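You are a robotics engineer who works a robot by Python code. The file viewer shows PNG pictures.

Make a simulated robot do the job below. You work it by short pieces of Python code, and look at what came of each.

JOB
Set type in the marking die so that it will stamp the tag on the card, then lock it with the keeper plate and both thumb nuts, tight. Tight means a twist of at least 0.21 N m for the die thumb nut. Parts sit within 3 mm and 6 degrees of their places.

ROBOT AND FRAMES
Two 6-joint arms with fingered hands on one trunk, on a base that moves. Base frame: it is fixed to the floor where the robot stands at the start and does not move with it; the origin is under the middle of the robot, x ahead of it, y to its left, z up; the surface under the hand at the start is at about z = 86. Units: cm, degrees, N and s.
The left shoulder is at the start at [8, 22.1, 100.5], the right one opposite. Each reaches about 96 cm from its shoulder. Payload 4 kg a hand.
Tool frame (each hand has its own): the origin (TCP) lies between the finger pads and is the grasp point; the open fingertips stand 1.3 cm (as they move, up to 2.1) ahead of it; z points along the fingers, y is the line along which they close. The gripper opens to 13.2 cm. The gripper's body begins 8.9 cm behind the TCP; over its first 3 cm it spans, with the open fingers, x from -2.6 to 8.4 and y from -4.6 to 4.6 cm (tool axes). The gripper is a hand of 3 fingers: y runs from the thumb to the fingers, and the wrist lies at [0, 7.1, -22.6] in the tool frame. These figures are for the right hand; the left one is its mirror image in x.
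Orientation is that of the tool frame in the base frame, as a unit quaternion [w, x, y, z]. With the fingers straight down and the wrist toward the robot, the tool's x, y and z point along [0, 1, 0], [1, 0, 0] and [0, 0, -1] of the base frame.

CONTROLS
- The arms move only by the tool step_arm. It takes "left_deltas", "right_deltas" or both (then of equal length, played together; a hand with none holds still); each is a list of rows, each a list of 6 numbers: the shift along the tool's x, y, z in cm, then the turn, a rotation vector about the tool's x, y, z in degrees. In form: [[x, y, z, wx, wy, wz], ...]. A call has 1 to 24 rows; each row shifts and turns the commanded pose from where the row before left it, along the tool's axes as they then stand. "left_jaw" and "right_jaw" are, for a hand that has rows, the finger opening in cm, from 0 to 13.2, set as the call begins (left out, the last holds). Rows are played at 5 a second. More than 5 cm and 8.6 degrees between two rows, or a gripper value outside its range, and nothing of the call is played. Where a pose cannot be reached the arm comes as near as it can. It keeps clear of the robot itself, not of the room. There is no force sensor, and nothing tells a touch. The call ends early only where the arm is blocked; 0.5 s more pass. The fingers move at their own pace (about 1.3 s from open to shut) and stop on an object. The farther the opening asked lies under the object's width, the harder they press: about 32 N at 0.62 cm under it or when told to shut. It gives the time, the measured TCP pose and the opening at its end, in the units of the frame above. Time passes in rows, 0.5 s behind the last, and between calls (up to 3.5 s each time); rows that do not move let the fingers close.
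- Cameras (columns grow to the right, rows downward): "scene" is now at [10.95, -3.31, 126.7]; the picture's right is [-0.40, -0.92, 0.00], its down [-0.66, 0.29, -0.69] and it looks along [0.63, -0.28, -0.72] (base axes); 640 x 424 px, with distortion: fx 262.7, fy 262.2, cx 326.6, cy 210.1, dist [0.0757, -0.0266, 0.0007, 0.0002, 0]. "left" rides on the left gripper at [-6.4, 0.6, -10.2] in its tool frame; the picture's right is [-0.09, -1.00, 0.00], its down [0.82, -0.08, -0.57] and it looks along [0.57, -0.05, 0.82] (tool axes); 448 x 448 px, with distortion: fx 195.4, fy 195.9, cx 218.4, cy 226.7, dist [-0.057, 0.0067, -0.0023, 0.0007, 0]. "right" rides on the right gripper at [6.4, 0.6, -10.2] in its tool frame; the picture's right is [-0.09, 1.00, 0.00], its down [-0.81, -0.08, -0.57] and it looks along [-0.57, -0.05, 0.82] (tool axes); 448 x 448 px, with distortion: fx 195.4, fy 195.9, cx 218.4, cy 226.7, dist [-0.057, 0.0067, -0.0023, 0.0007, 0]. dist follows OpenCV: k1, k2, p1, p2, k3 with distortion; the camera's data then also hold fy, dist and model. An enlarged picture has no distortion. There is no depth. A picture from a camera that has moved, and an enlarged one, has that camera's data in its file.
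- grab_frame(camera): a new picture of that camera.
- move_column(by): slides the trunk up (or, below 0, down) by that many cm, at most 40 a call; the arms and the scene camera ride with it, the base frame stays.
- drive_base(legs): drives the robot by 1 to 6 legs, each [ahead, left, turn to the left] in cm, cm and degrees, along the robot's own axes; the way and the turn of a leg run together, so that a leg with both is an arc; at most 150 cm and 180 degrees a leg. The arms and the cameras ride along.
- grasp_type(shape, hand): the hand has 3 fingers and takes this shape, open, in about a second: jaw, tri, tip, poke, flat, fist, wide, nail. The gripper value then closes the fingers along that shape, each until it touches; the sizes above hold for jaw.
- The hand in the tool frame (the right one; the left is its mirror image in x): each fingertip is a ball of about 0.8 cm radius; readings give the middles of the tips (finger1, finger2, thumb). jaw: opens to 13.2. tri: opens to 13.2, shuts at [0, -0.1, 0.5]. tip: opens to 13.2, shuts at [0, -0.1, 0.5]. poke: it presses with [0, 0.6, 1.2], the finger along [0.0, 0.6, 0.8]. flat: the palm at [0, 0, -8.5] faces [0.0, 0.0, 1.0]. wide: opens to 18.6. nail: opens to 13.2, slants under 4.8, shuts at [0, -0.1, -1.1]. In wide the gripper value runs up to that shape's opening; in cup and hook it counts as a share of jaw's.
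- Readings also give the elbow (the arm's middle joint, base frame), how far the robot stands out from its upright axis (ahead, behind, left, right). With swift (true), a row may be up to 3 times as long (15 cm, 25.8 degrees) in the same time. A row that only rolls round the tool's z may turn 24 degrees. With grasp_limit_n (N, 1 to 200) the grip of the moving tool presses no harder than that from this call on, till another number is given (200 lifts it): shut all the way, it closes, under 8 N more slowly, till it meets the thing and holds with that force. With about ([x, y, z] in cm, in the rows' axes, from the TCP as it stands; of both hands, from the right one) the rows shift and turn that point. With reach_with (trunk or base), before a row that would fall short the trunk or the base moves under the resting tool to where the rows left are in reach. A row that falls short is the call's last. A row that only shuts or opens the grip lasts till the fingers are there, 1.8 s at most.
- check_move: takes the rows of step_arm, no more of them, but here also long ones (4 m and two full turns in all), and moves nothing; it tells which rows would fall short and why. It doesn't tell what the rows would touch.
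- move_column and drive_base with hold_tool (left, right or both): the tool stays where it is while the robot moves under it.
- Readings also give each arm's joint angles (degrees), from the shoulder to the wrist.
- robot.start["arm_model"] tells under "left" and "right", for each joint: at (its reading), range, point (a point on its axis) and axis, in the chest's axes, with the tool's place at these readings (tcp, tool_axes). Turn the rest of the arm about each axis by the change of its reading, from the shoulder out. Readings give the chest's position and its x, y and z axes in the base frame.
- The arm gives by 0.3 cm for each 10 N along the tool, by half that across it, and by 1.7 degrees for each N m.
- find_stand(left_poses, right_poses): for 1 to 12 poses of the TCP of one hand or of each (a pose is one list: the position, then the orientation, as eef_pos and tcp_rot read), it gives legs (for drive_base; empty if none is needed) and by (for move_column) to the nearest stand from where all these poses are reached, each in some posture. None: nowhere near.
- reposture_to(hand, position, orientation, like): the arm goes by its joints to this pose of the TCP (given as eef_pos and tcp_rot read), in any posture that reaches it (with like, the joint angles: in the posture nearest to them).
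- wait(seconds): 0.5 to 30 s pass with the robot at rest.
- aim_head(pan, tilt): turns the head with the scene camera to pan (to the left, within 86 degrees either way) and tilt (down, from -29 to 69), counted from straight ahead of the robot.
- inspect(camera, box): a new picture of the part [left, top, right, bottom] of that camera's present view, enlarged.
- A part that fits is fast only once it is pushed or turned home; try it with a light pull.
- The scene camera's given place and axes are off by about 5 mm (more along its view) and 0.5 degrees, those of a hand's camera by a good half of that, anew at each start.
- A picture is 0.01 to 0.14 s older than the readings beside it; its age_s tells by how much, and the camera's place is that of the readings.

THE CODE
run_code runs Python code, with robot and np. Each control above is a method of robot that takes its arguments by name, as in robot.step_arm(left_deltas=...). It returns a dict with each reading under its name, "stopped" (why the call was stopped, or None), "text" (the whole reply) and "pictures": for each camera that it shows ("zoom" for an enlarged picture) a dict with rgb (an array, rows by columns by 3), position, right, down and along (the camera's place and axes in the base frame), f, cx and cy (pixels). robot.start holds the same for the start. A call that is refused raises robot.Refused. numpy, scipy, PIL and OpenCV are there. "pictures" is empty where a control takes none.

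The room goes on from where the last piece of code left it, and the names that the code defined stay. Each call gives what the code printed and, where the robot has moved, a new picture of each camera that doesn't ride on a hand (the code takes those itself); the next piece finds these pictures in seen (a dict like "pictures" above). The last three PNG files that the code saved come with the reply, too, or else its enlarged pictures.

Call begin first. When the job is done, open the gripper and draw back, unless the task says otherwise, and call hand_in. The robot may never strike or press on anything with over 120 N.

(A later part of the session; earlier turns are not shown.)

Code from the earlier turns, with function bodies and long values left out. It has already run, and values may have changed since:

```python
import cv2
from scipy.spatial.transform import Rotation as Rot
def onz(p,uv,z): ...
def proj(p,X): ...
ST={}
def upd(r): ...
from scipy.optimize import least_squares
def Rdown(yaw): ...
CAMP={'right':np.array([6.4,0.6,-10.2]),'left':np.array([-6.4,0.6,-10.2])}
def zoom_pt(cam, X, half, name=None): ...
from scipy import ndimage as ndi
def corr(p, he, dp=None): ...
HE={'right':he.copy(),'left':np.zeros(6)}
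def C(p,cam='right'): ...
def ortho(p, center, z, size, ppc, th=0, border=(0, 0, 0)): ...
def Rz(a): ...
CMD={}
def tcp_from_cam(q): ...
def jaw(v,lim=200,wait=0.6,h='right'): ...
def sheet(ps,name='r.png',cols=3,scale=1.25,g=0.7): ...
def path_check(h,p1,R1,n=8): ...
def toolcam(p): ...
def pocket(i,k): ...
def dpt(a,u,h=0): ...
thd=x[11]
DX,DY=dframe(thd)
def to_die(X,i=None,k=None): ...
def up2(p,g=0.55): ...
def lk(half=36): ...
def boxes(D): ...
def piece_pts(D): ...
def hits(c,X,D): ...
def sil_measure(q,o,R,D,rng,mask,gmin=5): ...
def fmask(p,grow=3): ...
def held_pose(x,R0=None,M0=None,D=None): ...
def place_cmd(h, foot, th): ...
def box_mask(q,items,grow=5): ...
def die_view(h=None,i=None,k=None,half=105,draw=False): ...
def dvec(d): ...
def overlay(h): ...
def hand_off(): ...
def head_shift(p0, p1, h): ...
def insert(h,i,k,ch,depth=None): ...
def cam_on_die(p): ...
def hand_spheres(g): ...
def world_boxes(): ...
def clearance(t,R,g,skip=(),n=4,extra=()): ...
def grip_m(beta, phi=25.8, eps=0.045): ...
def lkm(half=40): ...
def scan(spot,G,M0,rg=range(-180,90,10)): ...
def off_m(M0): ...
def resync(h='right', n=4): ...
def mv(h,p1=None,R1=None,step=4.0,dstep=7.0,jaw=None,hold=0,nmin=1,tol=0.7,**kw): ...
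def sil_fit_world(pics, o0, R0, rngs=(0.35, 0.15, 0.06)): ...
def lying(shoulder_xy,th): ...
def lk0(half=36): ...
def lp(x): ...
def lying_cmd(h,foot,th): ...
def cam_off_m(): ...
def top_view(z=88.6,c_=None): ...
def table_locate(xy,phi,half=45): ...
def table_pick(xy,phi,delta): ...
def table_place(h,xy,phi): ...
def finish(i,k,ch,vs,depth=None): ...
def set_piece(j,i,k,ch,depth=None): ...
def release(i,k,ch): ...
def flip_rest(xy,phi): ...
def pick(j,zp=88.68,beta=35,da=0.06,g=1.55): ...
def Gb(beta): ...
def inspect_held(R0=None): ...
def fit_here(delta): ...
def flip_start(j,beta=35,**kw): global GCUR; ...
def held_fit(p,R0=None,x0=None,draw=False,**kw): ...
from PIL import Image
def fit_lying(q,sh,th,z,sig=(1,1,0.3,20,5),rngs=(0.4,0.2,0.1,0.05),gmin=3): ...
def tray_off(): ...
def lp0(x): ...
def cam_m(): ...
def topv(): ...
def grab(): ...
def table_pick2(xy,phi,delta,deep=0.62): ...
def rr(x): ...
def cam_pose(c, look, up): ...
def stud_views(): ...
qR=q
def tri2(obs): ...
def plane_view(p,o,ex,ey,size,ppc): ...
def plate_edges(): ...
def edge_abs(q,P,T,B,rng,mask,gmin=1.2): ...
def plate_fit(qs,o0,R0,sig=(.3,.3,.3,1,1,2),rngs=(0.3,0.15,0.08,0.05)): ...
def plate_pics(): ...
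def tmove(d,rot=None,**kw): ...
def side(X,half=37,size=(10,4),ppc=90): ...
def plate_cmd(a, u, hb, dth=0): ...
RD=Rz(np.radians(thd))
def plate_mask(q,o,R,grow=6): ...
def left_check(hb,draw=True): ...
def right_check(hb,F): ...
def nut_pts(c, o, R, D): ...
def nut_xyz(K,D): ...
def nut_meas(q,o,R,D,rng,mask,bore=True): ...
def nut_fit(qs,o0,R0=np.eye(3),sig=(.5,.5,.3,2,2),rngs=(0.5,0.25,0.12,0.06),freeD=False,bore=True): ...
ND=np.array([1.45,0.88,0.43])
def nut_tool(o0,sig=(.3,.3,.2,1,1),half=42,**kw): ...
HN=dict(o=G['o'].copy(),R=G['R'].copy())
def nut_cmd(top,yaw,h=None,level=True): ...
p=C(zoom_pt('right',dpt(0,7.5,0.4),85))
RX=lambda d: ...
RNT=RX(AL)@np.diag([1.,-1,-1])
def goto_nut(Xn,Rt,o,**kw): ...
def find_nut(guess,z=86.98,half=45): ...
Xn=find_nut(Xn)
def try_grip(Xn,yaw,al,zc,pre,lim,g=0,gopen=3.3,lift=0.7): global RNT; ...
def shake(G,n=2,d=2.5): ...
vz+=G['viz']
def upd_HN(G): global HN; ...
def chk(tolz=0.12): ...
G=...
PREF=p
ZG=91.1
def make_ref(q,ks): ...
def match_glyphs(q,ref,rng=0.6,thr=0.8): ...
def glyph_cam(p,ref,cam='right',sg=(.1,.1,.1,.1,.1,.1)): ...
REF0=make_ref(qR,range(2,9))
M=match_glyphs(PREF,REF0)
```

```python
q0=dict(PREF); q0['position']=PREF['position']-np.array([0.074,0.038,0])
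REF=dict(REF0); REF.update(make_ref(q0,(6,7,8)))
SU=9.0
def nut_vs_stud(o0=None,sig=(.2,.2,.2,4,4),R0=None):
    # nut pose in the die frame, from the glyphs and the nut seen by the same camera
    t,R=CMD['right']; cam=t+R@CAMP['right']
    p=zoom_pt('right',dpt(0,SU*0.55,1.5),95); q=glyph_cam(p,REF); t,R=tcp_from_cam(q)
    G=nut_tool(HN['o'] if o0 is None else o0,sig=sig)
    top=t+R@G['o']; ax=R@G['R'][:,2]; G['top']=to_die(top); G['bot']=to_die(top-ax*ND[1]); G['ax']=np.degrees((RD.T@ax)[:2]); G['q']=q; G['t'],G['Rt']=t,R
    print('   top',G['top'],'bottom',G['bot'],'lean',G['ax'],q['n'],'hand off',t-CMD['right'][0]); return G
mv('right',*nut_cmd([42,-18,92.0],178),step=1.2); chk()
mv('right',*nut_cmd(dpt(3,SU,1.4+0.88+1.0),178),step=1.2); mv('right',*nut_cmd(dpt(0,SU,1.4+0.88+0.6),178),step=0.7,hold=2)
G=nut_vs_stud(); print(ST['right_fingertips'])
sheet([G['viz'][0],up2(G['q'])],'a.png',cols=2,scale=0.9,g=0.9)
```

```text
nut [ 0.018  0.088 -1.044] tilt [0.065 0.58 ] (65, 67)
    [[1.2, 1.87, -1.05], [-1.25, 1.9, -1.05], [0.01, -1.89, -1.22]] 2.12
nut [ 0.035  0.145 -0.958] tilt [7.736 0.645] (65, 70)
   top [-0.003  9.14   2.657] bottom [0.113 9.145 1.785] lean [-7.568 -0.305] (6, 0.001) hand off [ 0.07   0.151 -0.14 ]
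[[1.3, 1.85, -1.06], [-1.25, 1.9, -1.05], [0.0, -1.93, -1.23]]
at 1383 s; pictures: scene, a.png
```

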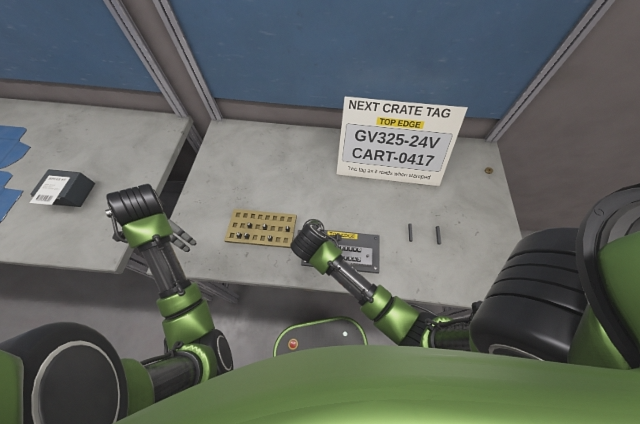

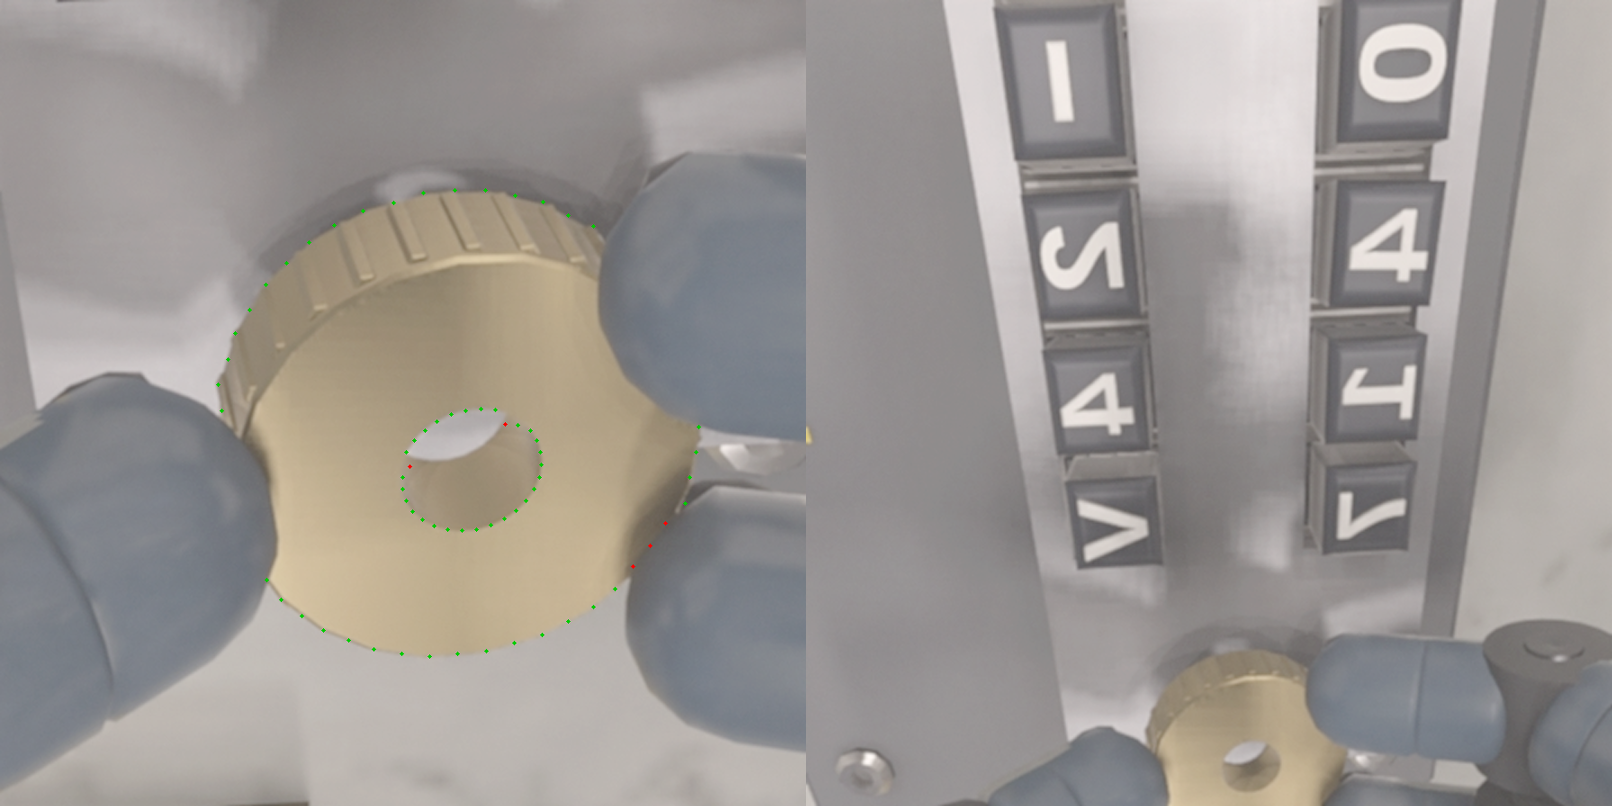

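```python
def align(G,hb,gain=1.0,hold=2,step=0.3,level=True):
    # move so that the nut stands level with its underside hb above the die top, over the stud
    t0,R0=CMD['right']; ob=G['o']-G['R'][:,2]*ND[1]; B=t0+R0@ob
    ax=RD@np.r_[np.radians(G['ax']),1.0]; ax/=np.linalg.norm(ax)
    R1=Rot.from_rotvec(np.cross(ax,[0,0,1.])).as_matrix()@R0 if level else R0
    B1=B+dvec((np.array([0,SU,hb])-G['bot'])*[gain,gain,1])
    mv('right',B1-R1@ob,R1,step=step,dstep=4,hold=hold,tol=1.0)
upd_HN(G); G=nut_vs_stud(); upd_HN(G); assert G['n'][0]>35
align(G,1.62); G=nut_vs_stud(); upd_HN(G); vz=G['viz']
align(G,1.42,hold=1); G=nut_vs_stud(); upd_HN(G)
align(G,1.15,step=0.15); G=nut_vs_stud(); upd_HN(G); vz+=G['viz']; print(ST['right_fingertips'])
sheet(vz,'a.png',cols=2,scale=0.9,g=0.9)
```

```text
nut [ 0.033  0.146 -0.96 ] tilt [7.73  0.594] (66, 70)
   top [-0.004  9.142  2.66 ] bottom [0.112 9.146 1.787] lean [-7.564 -0.254] (6, 0.001) hand off [ 0.07   0.151 -0.14 ]
nut [ 0.042  0.144 -0.969] tilt [8.407 1.072] (67, 71)
   top [-0.111  9.033  2.551] bottom [-0.103  9.044  1.671] lean [-0.551 -0.698] (6, 0.003) hand off [-0.043  0.207 -0.097]
nut [ 0.039  0.107 -0.964] tilt [ 6.041 -1.997] (67, 69)
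   top [0.128 9.016 2.253] bottom [0.102 8.97  1.375] lean [1.701 2.986] (6, 0.003) hand off [ 0.059  0.212 -0.132]
nut [ 0.063  0.067 -0.887] tilt [ 6.867 -1.851] (69, 69)
   top [0.012 8.934 2.007] bottom [0.016 8.935 1.127] lean [-0.287 -0.093] (6, 0.002) hand off [ 0.028  0.166 -0.072]
[[1.2, 1.82, -1.1], [-1.21, 1.75, -1.12], [0.06, -2.02, -1.19]]
at 1386 s; pictures: scene, a.png
```

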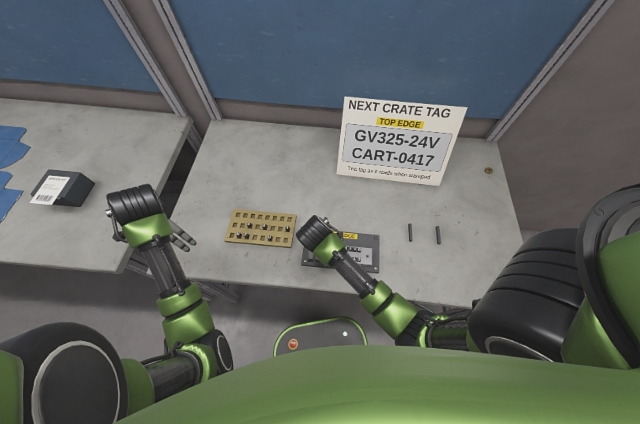

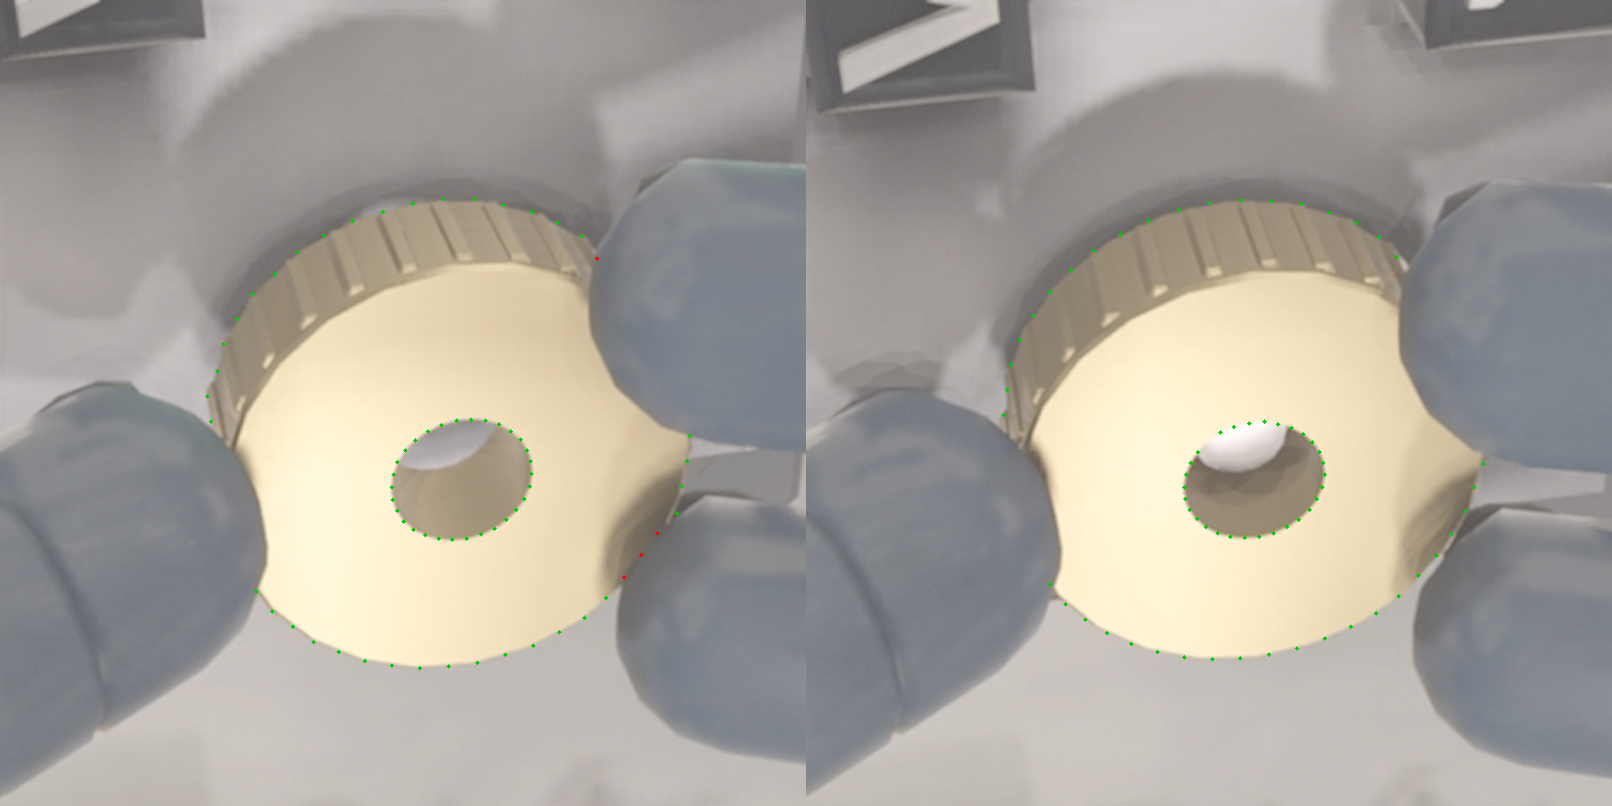

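```python
for it in range(3):
    hb=G['bot'][2]; align(G,hb-0.2,gain=0.5,step=0.1,level=False); G=nut_vs_stud(); upd_HN(G); print(ST['right_fingertips'])
    if G['bot'][2]>hb-0.08: break
sheet(G['viz'],'a.png',cols=1,scale=0.9,g=0.9)
```

```text
nut [ 0.085  0.099 -0.996] tilt [ 6.722 -1.9  ] (71, 71)
   top [0.013 8.938 2.004] bottom [0.018 8.941 1.124] lean [-0.294 -0.175] (6, 0.003) hand off [0.054 0.165 0.013]
[[1.2, 1.82, -1.1], [-1.21, 1.75, -1.12], [0.02, -1.91, -1.2]]
at 1387 s; pictures: scene, a.png
```

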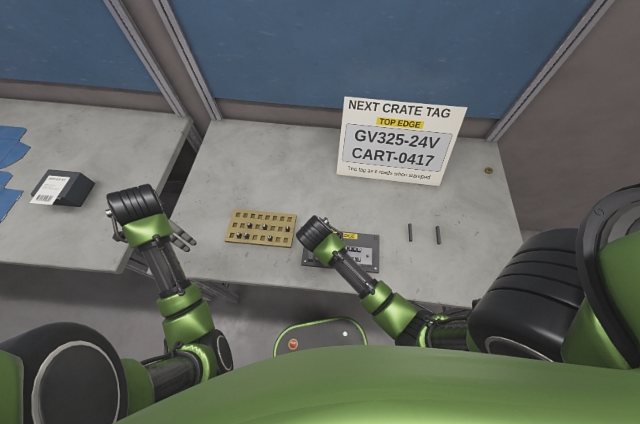

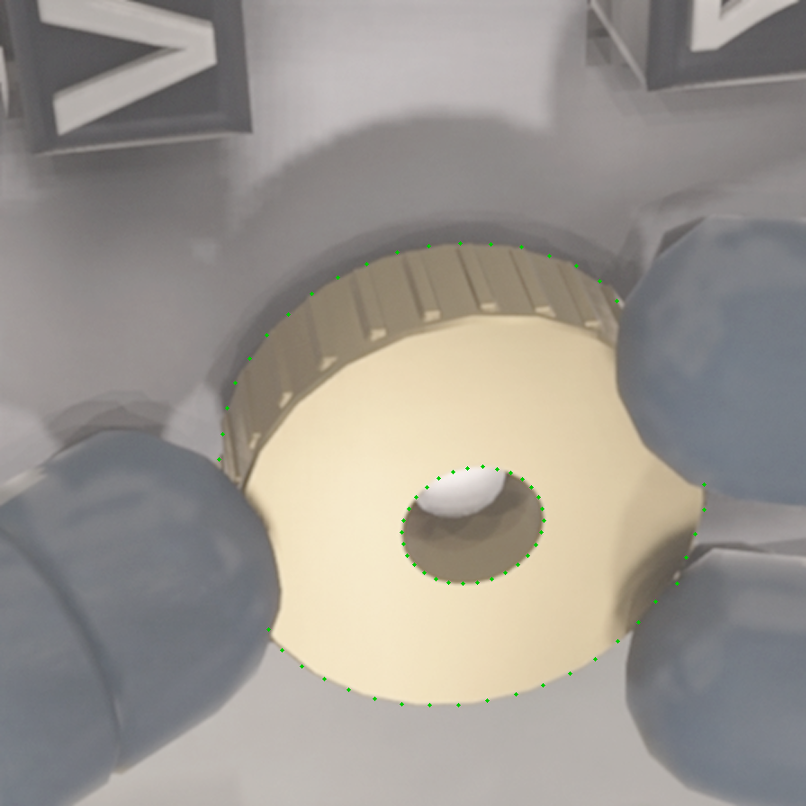

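```python
def turn(deg,ob,dz=0,dstep=6,hold=2,**kw):
    # turn the tool about the vertical through the tool point ob (negative = clockwise from above)
    t0,R0=CMD['right']; B=t0+R0@ob; R1=Rz(np.radians(deg))@R0
    return mv('right',B+[0,0,dz]-R1@ob,R1,dstep=dstep,hold=hold,tol=1.0,**kw)
def rib_phase(G,band=(0.25,0.7)):
    # angle of the knurl in the tool frame, modulo 15 degrees
    q=toolcam(G['pic']); th=np.radians(np.arange(-40,40,0.5)); zs=np.linspace(-band[0],-band[1],8)
    P=np.array([[[1.45*np.cos(t),1.45*np.sin(t),z] for t in th] for z in zs]).reshape(-1,3)@G['R'].T+G['o']; uv=proj(q,P)
    g=ndi.map_coordinates(q['rgb'].astype(float).mean(2),[uv[:,1],uv[:,0]],order=1).reshape(len(zs),-1).mean(0)
    e=np.abs(g-ndi.gaussian_filter1d(g,4))*np.hanning(len(g)); c=(e*np.exp(24j*th)).sum()
    return np.degrees(np.angle(c))/24,abs(c)/e.sum()
v0=G['viz'][0]; print(rib_phase(G))
turn(-21,G['o'],dz=-0.02); G=nut_vs_stud(); upd_HN(G); print(rib_phase(G)); v1=G['viz'][0]
turn(-21,G['o'],dz=-0.02); G=nut_vs_stud(); upd_HN(G); print(rib_phase(G),ST['right_fingertips'])
sheet([v0,v1,G['viz'][0]],'a.png',cols=3,scale=0.65,g=0.9)
```

```text
(np.float64(7.266610883907679), np.float64(0.32957834732627384))
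nut [ 0.085  0.101 -1.006] tilt [ 6.32  -1.829] (70, 71)
   top [-0.006  8.941  1.989] bottom [-0.004  8.941  1.109] lean [-0.158  0.031] (7, 0.004) hand off [0.04  0.165 0.007]
(np.float64(-7.348840559682512), np.float64(0.31337216391464445))
nut [ 0.09   0.114 -1.003] tilt [ 6.991 -2.682] (66, 67)
   top [-0.033  8.949  1.988] bottom [-0.033  8.938  1.108] lean [-0.045  0.724] (7, 0.005) hand off [0.025 0.177 0.028]
(np.float64(-7.038688135654222), np.float64(0.32600651021339344)) [[1.19, 1.79, -1.04], [-1.21, 1.75, -1.12], [0.02, -1.91, -1.2]]
at 1390 s; pictures: scene, a.png
```

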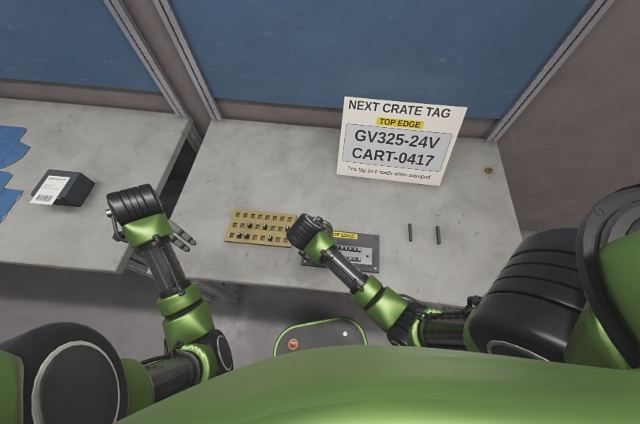

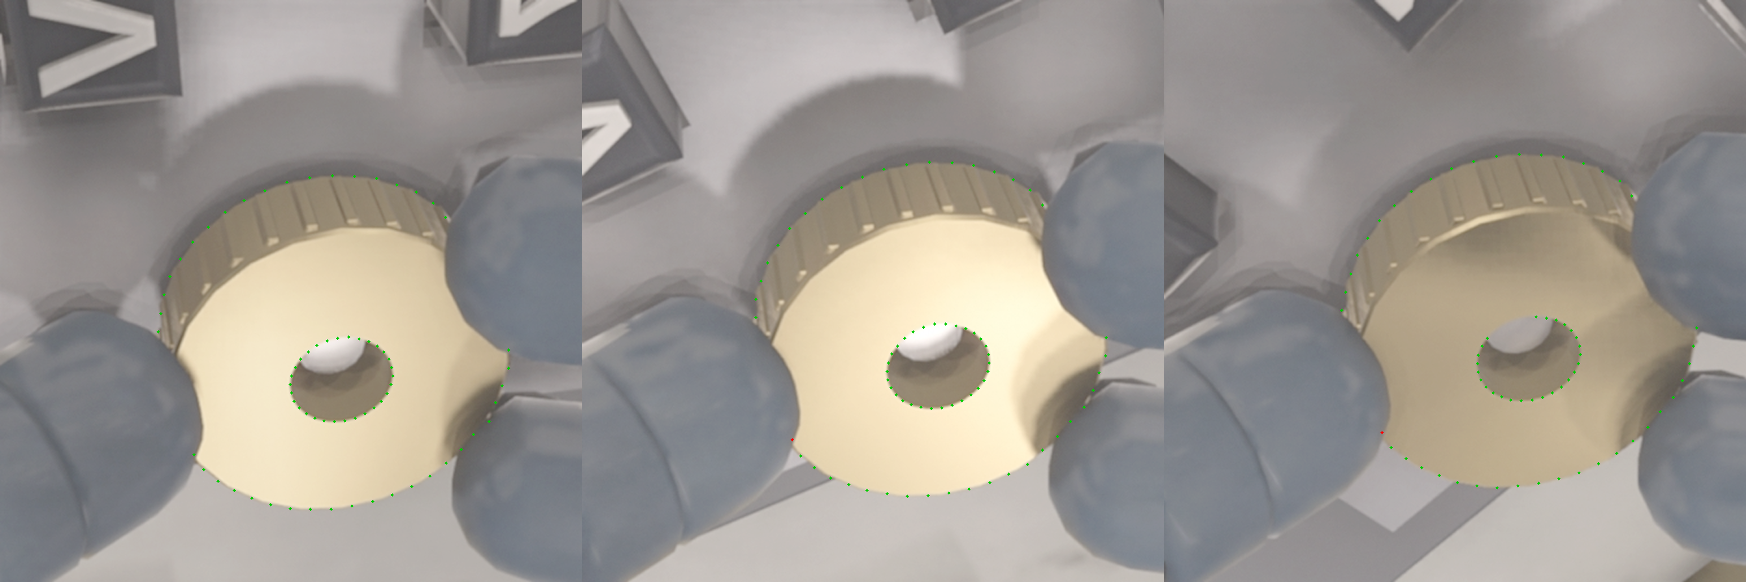

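```python
print(jaw(3.3,lim=7)); mv('right',CMD['right'][0]+[0,0,5],step=1)
upd(robot.grasp_type(shape='jaw',hand='right')); print(jaw(3.2))
AL=2.0; RNT=RX(AL)@np.diag([1.,-1,-1]); YA,YB=186,142
NTOP=1.95; LOG=[]
def stroke_pose(yaw,ntop,lift=0):
    # nut top centre at tool (0,0.1,zn); keep the nails 0.1 above the keeper plate
    zn=max(0.2,1.41+0.1-(ntop-0.4)); R=Rdown(yaw)@RX(-AL); o=np.array([0,0.1,zn]); return dpt(0,SU,ntop+lift)-R@o,R,o
t,R,o=stroke_pose(YA,NTOP,2.0); print(path_check('right',t,R,2).round(0))
mv('right',t,R,hold=2); G=nut_vs_stud(o+[0,0,2.0],sig=(.2,.2,.2,.5,.5))
CMD['right']=(G['t'],CMD['right'][1])
t,R,o=stroke_pose(YA,NTOP); mv('right',t,R,step=0.5,hold=2); G=nut_vs_stud(o,sig=(.2,.2,.2,.5,.5)); v0=G['viz'][0]
print(jaw(0,lim=8,wait=0)); G=nut_vs_stud(o,sig=(.2,.2,.2,.5,.5)); print(rib_phase(G)); v1=G['viz'][0]
turn(YB-YA,o,dz=-0.015,hold=1); G=nut_vs_stud(o,sig=(.2,.2,.2,.5,.5)); print(rib_phase(G),ST['right_fingertips'])
sheet([v0,v1,G['viz'][0]],'a.png',cols=3,scale=0.65,g=0.9)
```

```text
(3.27, [[1.22, 2.5, -1.01], [-1.18, 2.42, -1.08], [-0.02, -2.64, -1.26]])
(3.17, [[1.19, 2.41, 0.47], [-1.23, 2.46, 0.58], [-0.03, -2.47, 0.36]])
[[ -37.   -4.    0.  107.  -32. -100.  -96.]
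 [ -38.   -7.    0.  108.  -31.  -85. -115.]
 [ -37.  -10.    0.  109.  -26.  -70. -137.]]
nut [0.151 0.091 2.044] tilt [0.087 0.209] (71, 74)
   top [0.014 8.922 2.08 ] bottom [0.014 8.922 1.2  ] lean [-0.027 -0.049] (8, 0.007) hand off [ 0.047  0.082 -0.028]
nut [0.175 0.038 0.091] tilt [0.054 0.078] (74, 76)
   top [0.014 8.922 2.041] bottom [0.015 8.923 1.161] lean [-0.063 -0.104] (7, 0.011) hand off [-0.075  0.088 -0.015]
(2.09, [[1.23, 1.78, 0.52], [-1.23, 1.85, 0.54], [0.02, -1.78, 0.42]])
nut [0.163 0.1   0.075] tilt [0.048 0.082] (64, 66)
   top [0.012 8.925 2.031] bottom [0.011 8.926 1.151] lean [ 0.036 -0.027] (7, 0.011) hand off [-0.016  0.086 -0.044]
(np.float64(-2.79484950133811), np.float64(0.021767737041097683))
nut [0.156 0.099 0.082] tilt [-0.051 -0.047] (64, 64)
   top [-0.041  8.949  1.991] bottom [-0.043  8.952  1.111] lean [ 0.113 -0.219] (8, 0.009) hand off [ 0.047  0.078 -0.061]
(np.float64(-4.72835471386474), np.float64(0.15631440312526912)) [[1.23, 1.78, 0.52], [-1.21, 1.72, 0.45], [0.02, -1.78, 0.42]]
at 1404 s; pictures: scene, a.png
```

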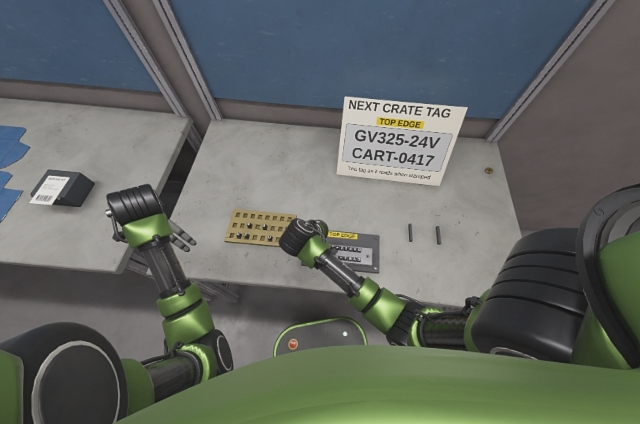

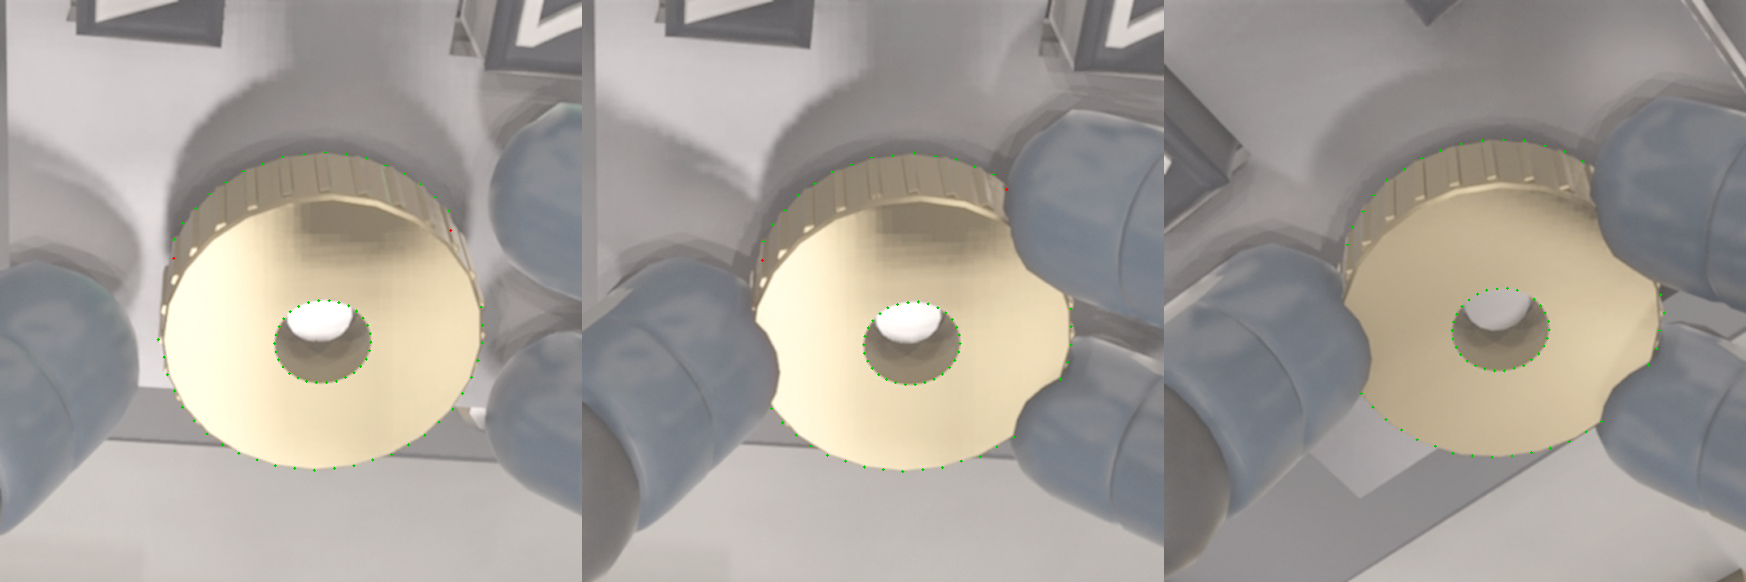

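```python
ND=np.array([1.465,0.89,0.434])
def knurl(G,rng=55):
    q=toolcam(G['pic']); th=np.radians(np.arange(-rng,rng,0.25)); zs=np.linspace(0.1,-1.0,45)
    P=np.array([[[1.48*np.cos(t),1.48*np.sin(t),z] for t in th] for z in zs]).reshape(-1,3)@G['R'].T+G['o']; uv=proj(q,P)
    g=ndi.map_coordinates(q['rgb'].astype(float).mean(2),[uv[:,1],uv[:,0]],order=3).reshape(len(zs),-1)
    return th,g
def rib_phase(G):
    th,g=knurl(G); s=g[15:34].mean(0); e=np.abs(ndi.gaussian_filter1d(s,2.0,order=2)); e=e/(ndi.gaussian_filter1d(e,40)+1e-3)
    w=np.hanning(len(s)); c=((e-np.average(e,weights=w))*w*np.exp(24j*th)).sum()
    return round(float(np.degrees(np.angle(c))/24),2),round(float(abs(c)/(e*w).sum()),2)
def nut_h(G):
    # height of the nut's top: where the sight line through its centre meets the stud's axis
    c=to_die(G['q']['position']); d=G['top']-c; s=((np.array([0,SU])-c[:2])@d[:2])/(d[:2]@d[:2]); return c[2]+s*d[2]
G=nut_vs_stud(o,sig=(.2,.2,.2,.5,.5),); Gs=[G]; print(nut_h(G),rib_phase(G))
print(jaw(3.1,lim=8,wait=0)); G=nut_vs_stud(o,sig=(.2,.2,.2,.5,.5)); Gs.append(G); print(nut_h(G),rib_phase(G))
turn(22,o,hold=1); G=nut_vs_stud(o,sig=(.2,.2,.2,.5,.5)); Gs.append(G); print(nut_h(G),rib_phase(G))
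turn(22,o,hold=1); G=nut_vs_stud(o,sig=(.2,.2,.2,.5,.5)); Gs.append(G); print(nut_h(G),rib_phase(G))
im=np.vstack([(lambda g:np.clip((g-np.median(g[15:34]))*5+128,0,255))(knurl(G_)[1]) for G_ in Gs]).astype(np.uint8)
Image.fromarray(cv2.resize(im,None,fx=3,fy=4)).save('a.png')
```

```text
nut [0.09  0.097 0.186] tilt [-0.042 -0.052] (65, 65)
   top [-0.007  9.006  1.887] bottom [-0.008  9.009  0.997] lean [ 0.109 -0.21 ] (8, 0.009) hand off [ 0.047  0.078 -0.061]
1.890320824024462 (7.27, 0.08)
(2.99, [[1.2, 2.33, 0.45], [-1.21, 2.29, 0.45], [0.0, -2.39, 0.38]])
nut [0.111 0.032 0.159] tilt [-0.069 -0.04 ] (75, 75)
   top [-0.007  9.006  1.887] bottom [-0.011  9.009  0.997] lean [ 0.261 -0.228] (8, 0.009) hand off [ 0.008  0.135 -0.087]
1.8883426343328882 (-6.53, 0.04)
nut [0.145 0.1   0.172] tilt [-0.056  0.091] (76, 76)
   top [-0.021  8.985  1.943] bottom [-0.021  8.986  1.053] lean [ 0.037 -0.049] (7, 0.007) hand off [ 0.018  0.126 -0.02 ]
1.9149465416200755 (6.92, 0.14)
nut [0.036 0.066 0.199] tilt [ 0.086 -0.009] (73, 76)
   top [-0.     8.985  1.922] bottom [-0.002  8.985  1.032] lean [0.121 0.022] (7, 0.011) hand off [-0.039  0.018 -0.012]
1.9000368669148884 (-4.77, 0.2)
at 1407 s; pictures: scene, a.png
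```

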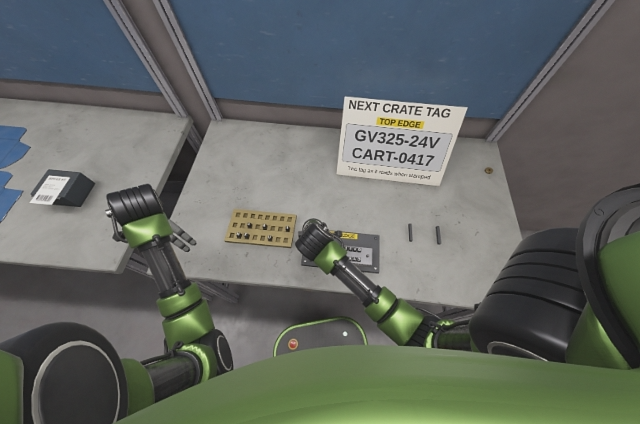

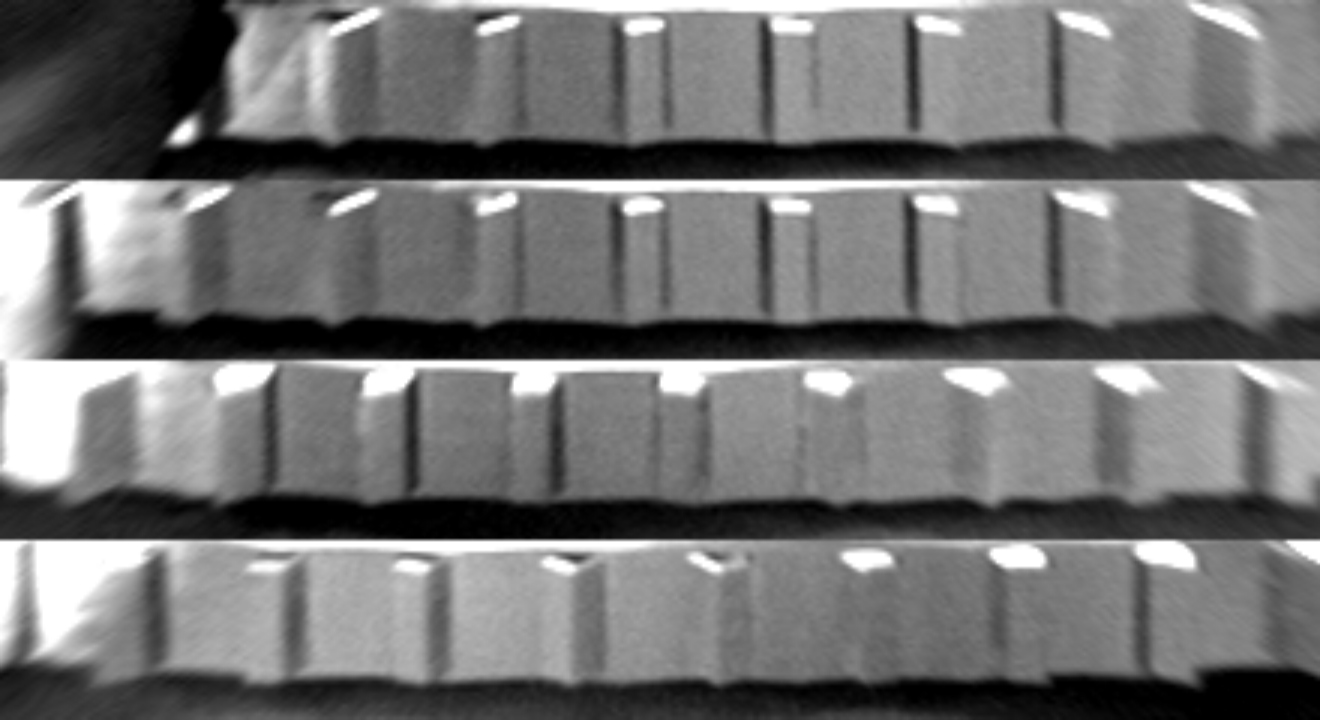

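```python
import io,contextlib,time
NR=29; PR=360/NR
def rib_phase(G):
    th,g=knurl(G,40); s=g[5:10].mean(0)-g[12:20].mean(0); s=s-ndi.gaussian_filter1d(s,30); w=np.hanning(len(s)); c=(s*w*np.exp(1j*NR*th)).sum()
    return float(np.degrees(np.angle(c))/NR),float(abs(c)/(np.abs(s)*w).sum())
def wrap(d,p=PR): return (d+p/2)%p-p/2
def quiet(f,*a,**k):
    with contextlib.redirect_stdout(io.StringIO()): return f(*a,**k)
def stroke_pose(yaw,ntop,lift=0,gap=0.1):
    zn=max(0.25,1.53+gap-(ntop-0.4)); R=Rdown(yaw)@RX(-AL); o=np.array([0,0.1,zn]); return dpt(0,SU,ntop+lift)-R@o,R,o
def look_nut(o):
    G=quiet(nut_vs_stud,o,sig=(.2,.2,.2,.5,.5)); G['h']=nut_h(G); G['ph']=rib_phase(G); G['yaw']=np.degrees(np.arctan2(G['Rt'][1,1],G['Rt'][0,1]))%360; return G
def recentre(G,gain=0.6):
    t,R=CMD['right']; CMD['right']=(t+gain*((G['t']+G['Rt']@G['o'])-(t+R@G['o'])),R)
def stroke(lim=8,deg=None,gap=0.1):
    global NTOP,TOT
    deg=deg or YA-YB
    t,R,o=stroke_pose(YA,NTOP,gap=gap); mv('right',t,R,dstep=8,hold=1)
    jaw(0,lim=lim,wait=0); G0=look_nut(o); assert G0['n'][0]>35
    turn(-deg,o,dz=-0.015,dstep=8,hold=1); G1=look_nut(o)
    slip=wrap(G1['ph'][0]-G0['ph'][0]); NTOP=(G0['h']+G1['h'])/2; TOT+=deg
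    jaw(3.1,lim=lim,wait=0); recentre(G1)
    print('total %4d  top %.3f %.3f  slip %5.1f (%.2f %.2f)  in hand'%(TOT,G0['h'],G1['h'],slip,G0['ph'][1],G1['ph'][1]),G0['o'].round(2),G1['o'].round(2),G1['q']['n'])
    LOG.append((TOT,G0['h'],G1['h'],slip)); return G0,G1,slip
print([np.round(rib_phase(G_),2) for G_ in Gs])
NTOP=1.9; TOT=86; t_=time.time()
for n in range(10):
    G0,G1,slip=stroke()
    if abs(slip)>3: break
print(time.time()-t_)
sheet([G0['viz'][0],G1['viz'][0]],'a.png',cols=2,scale=0.8,g=0.9)
```

```text
[array([-1.42,  0.66]), array([-1.55,  0.66]), array([1.77, 0.67]), array([4.67, 0.71])]
total  130  top 1.894 1.872  slip   5.7 (0.69 0.68)  in hand [0.05 0.1  0.12] [0.07 0.08 0.15] (8, 0.009)
14.104726791381836
at 1412 s; pictures: scene, a.png
```

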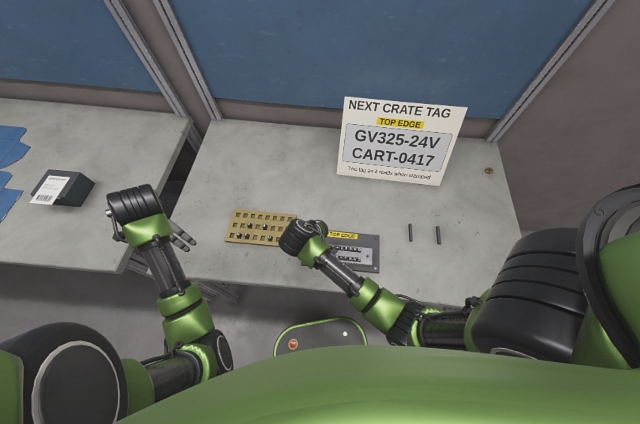

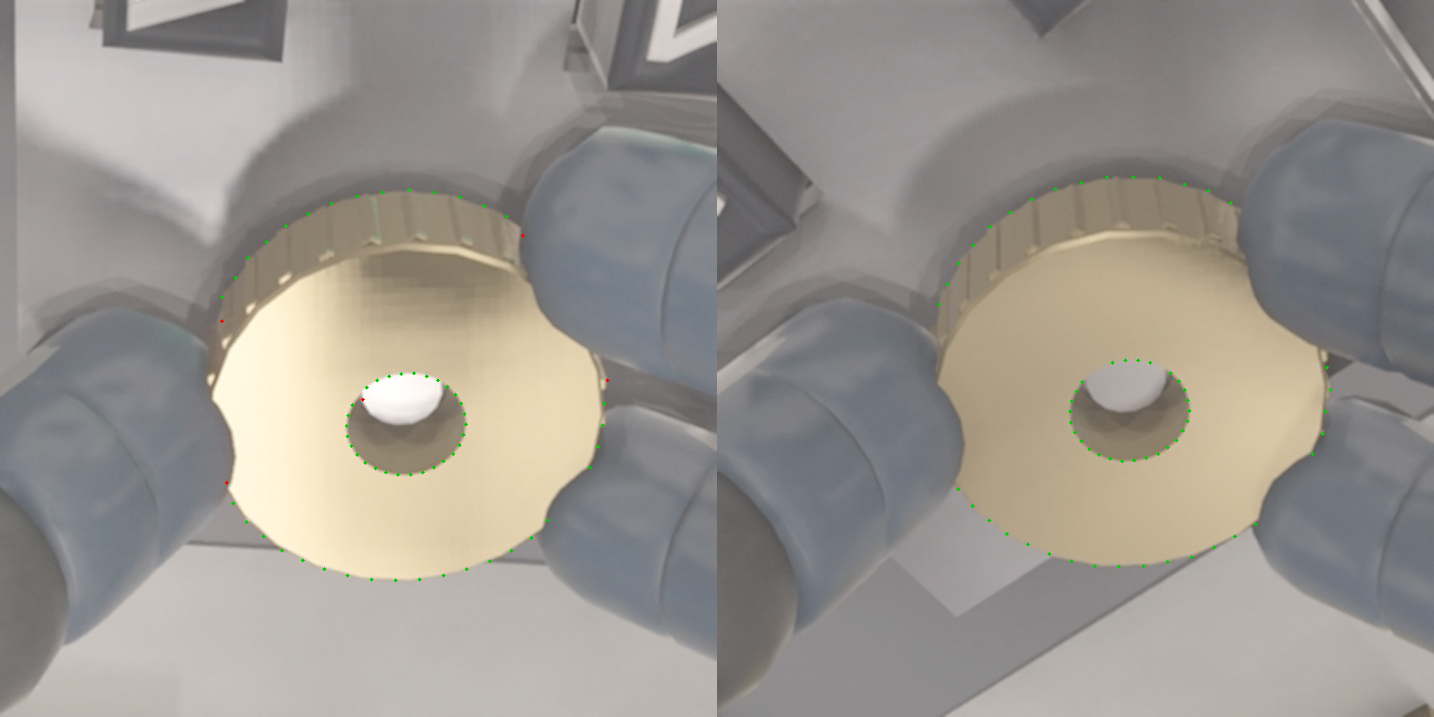

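```python
t,R,o=stroke_pose(YA,NTOP); mv('right',t,R,dstep=8,hold=1)
G=look_nut(o); print('open',G['yaw'].round(1),np.round(G['ph'],2),G['h'].round(3))
print(jaw(0,lim=8,wait=0.5)); G=look_nut(o); print('shut',G['yaw'].round(1),np.round(G['ph'],2),G['h'].round(3))
for d in (4,4,5,5,8,9,9):
    turn(-d,o,hold=1); G=look_nut(o); print(G['yaw'].round(1),np.round(G['ph'],2),G['h'].round(3),G['o'].round(2),ST['right_fingertips'])
TOT+=44
```

```text
open 185.7 [4.93 0.69] 1.881
(2.27, [[1.19, 1.84, 0.51], [-1.15, 1.87, 0.47], [-0.05, -1.96, 0.37]])
shut 185.6 [5.07 0.7 ] 1.89
182.0 [-4.95  0.67] 1.881 [0.05 0.18 0.21] [[1.19, 1.84, 0.51], [-1.15, 1.87, 0.47], [-0.05, -1.96, 0.37]]
178.1 [-3.77  0.7 ] 1.879 [0.07 0.15 0.21] [[1.19, 1.84, 0.51], [-1.15, 1.87, 0.47], [-0.05, -1.96, 0.37]]
172.9 [-3.12  0.68] 1.876 [0.08 0.15 0.2 ] [[1.19, 1.84, 0.51], [-1.15, 1.87, 0.47], [-0.05, -1.96, 0.37]]
167.7 [-2.4   0.67] 1.884 [0.06 0.14 0.2 ] [[1.18, 1.78, 0.53], [-1.15, 1.87, 0.47], [-0.05, -1.96, 0.37]]
160.0 [-1.75  0.67] 1.884 [0.03 0.13 0.22] [[1.18, 1.78, 0.53], [-1.15, 1.87, 0.47], [-0.05, -1.96, 0.37]]
150.8 [-1.16  0.67] 1.882 [0.04 0.12 0.24] [[1.18, 1.78, 0.53], [-1.15, 1.87, 0.47], [-0.05, -1.96, 0.37]]
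141.7 [-0.42  0.65] 1.865 [0.04 0.09 0.26] [[1.18, 1.78, 0.53], [-1.18, 1.78, 0.56], [-0.05, -1.96, 0.37]]
at 1421 s; pictures: scene, 2003_zoom.png, 2005_zoom.png, 2006_zoom.png
```

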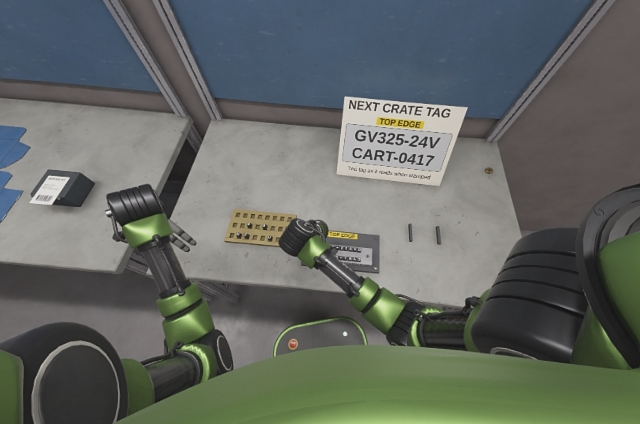

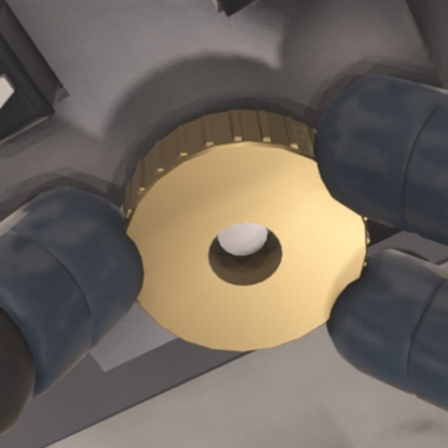

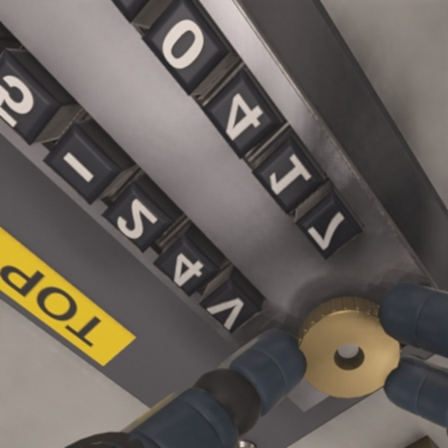

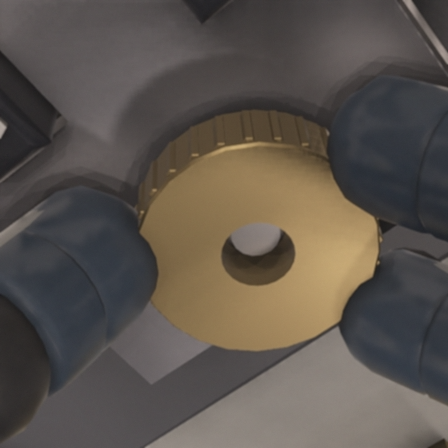

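```python
print(jaw(3.1,lim=8,wait=0))
def blind(lim=10,gap=0.1):
    global NTOP,TOT
    t,R,o=stroke_pose(YA,NTOP,gap=gap); mv('right',t,R,dstep=8,hold=1)
    jaw(0,lim=lim,wait=0); turn(YB-YA,o,dz=-0.015,dstep=8,hold=1); jaw(3.1,lim=lim,wait=0); NTOP-=0.013; TOT+=YA-YB
NTOP=1.865; t_=time.time()
for n in range(5):
    blind(); blind(); G0,G1,slip=stroke(10)
print(time.time()-t_)
sheet([G0['viz'][0],G1['viz'][0]],'a.png',cols=2,scale=0.8,g=0.9)
```

```text
(2.98, [[1.27, 2.32, 0.43], [-1.21, 2.32, 0.52], [0.0, -2.38, 0.39]])
total  306  top 1.838 1.837  slip   0.4 (0.68 0.67)  in hand [0.04 0.1  0.23] [0.04 0.11 0.22] (8, 0.008)
total  438  top 1.813 1.780  slip   4.6 (0.69 0.69)  in hand [0.07 0.06 0.27] [0.07 0.06 0.34] (8, 0.008)
total  570  top 1.764 1.736  slip   0.1 (0.70 0.63)  in hand [0.04 0.07 0.22] [0.04 0.09 0.29] (8, 0.009)
total  702  top 1.711 1.696  slip   3.4 (0.69 0.69)  in hand [-0.    0.11  0.33] [0.   0.07 0.35] (8, 0.009)
total  834  top 1.678 1.646  slip   0.3 (0.68 0.66)  in hand [0.04 0.07 0.35] [0.02 0.04 0.41] (8, 0.008)
167.3538043498993
at 1512 s; pictures: scene, a.png
```

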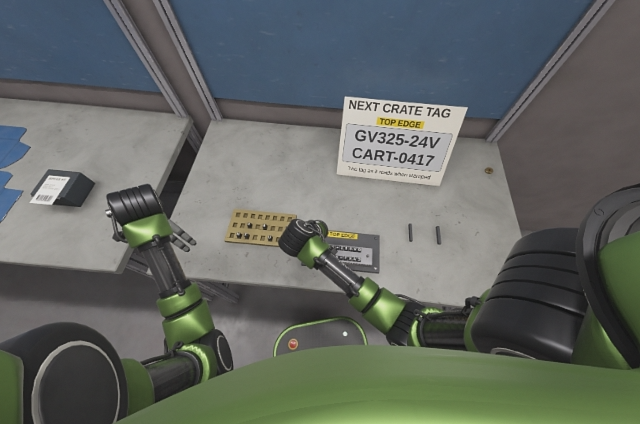

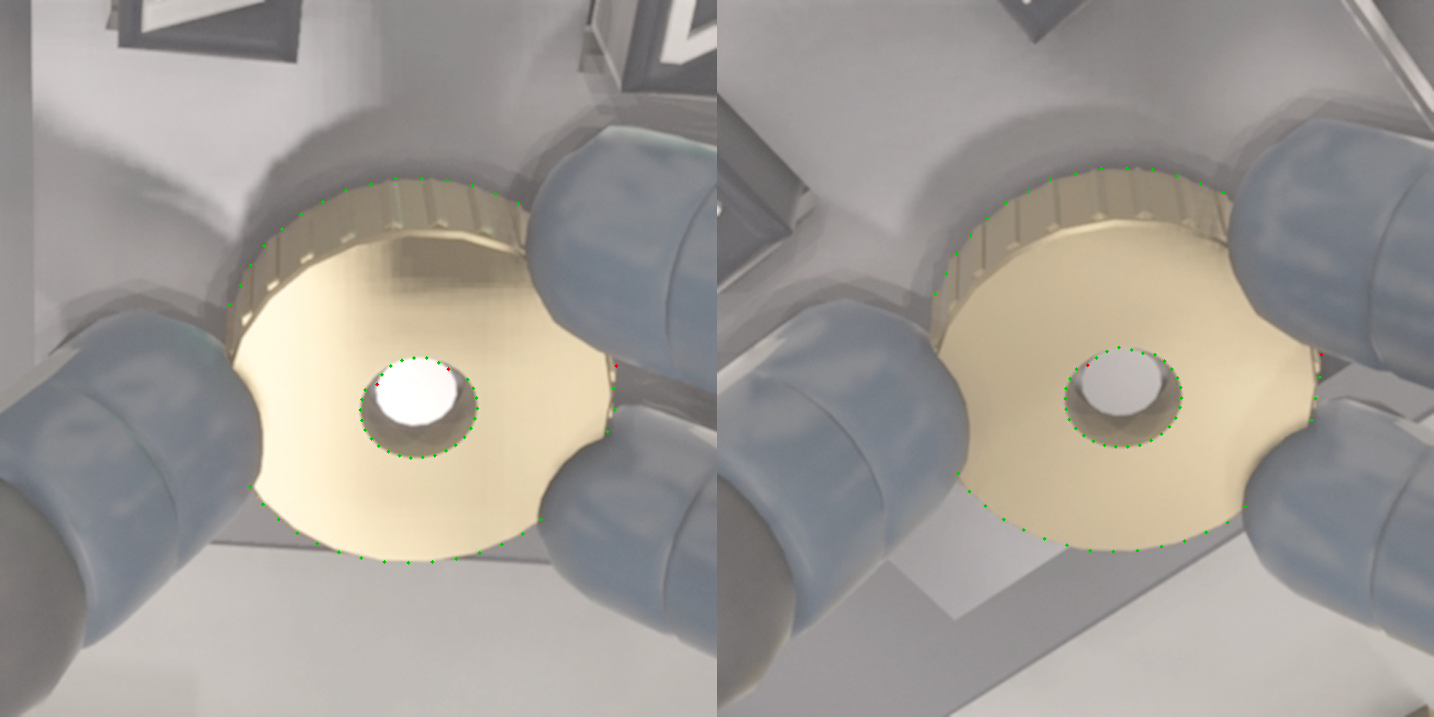

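```python
t_=time.time()
for n in range(6):
    blind(gap=0.06); blind(gap=0.06); G0,G1,slip=stroke(10,gap=0.06)
    if NTOP<1.36: break
print(time.time()-t_)
sheet([G1['viz'][0],up2(G1['q'])],'a.png',cols=2,scale=0.8,g=0.9)
```

```text
total  966  top 1.637 1.620  slip   4.2 (0.63 0.67)  in hand [0.01 0.03 0.35] [0.02 0.04 0.36] (8, 0.009)
total 1098  top 1.582 1.566  slip   0.4 (0.66 0.68)  in hand [0.04 0.06 0.4 ] [0.   0.05 0.48] (8, 0.008)
total 1230  top 1.554 1.523  slip   3.7 (0.61 0.67)  in hand [0.01 0.08 0.48] [0.02 0.09 0.55] (8, 0.008)
total 1362  top 1.506 1.480  slip   2.4 (0.56 0.68)  in hand [0.04 0.07 0.47] [-0.01  0.03  0.57] (8, 0.008)
total 1494  top 1.455 1.440  slip   3.2 (0.66 0.69)  in hand [0.07 0.12 0.52] [0.02 0.08 0.62] (8, 0.008)
total 1626  top 1.432 1.408  slip  -4.8 (0.63 0.69)  in hand [0.06 0.05 0.55] [-0.05  0.03  0.78] (8, 0.008)
235.73378252983093
at 1619 s; pictures: scene, a.png
```

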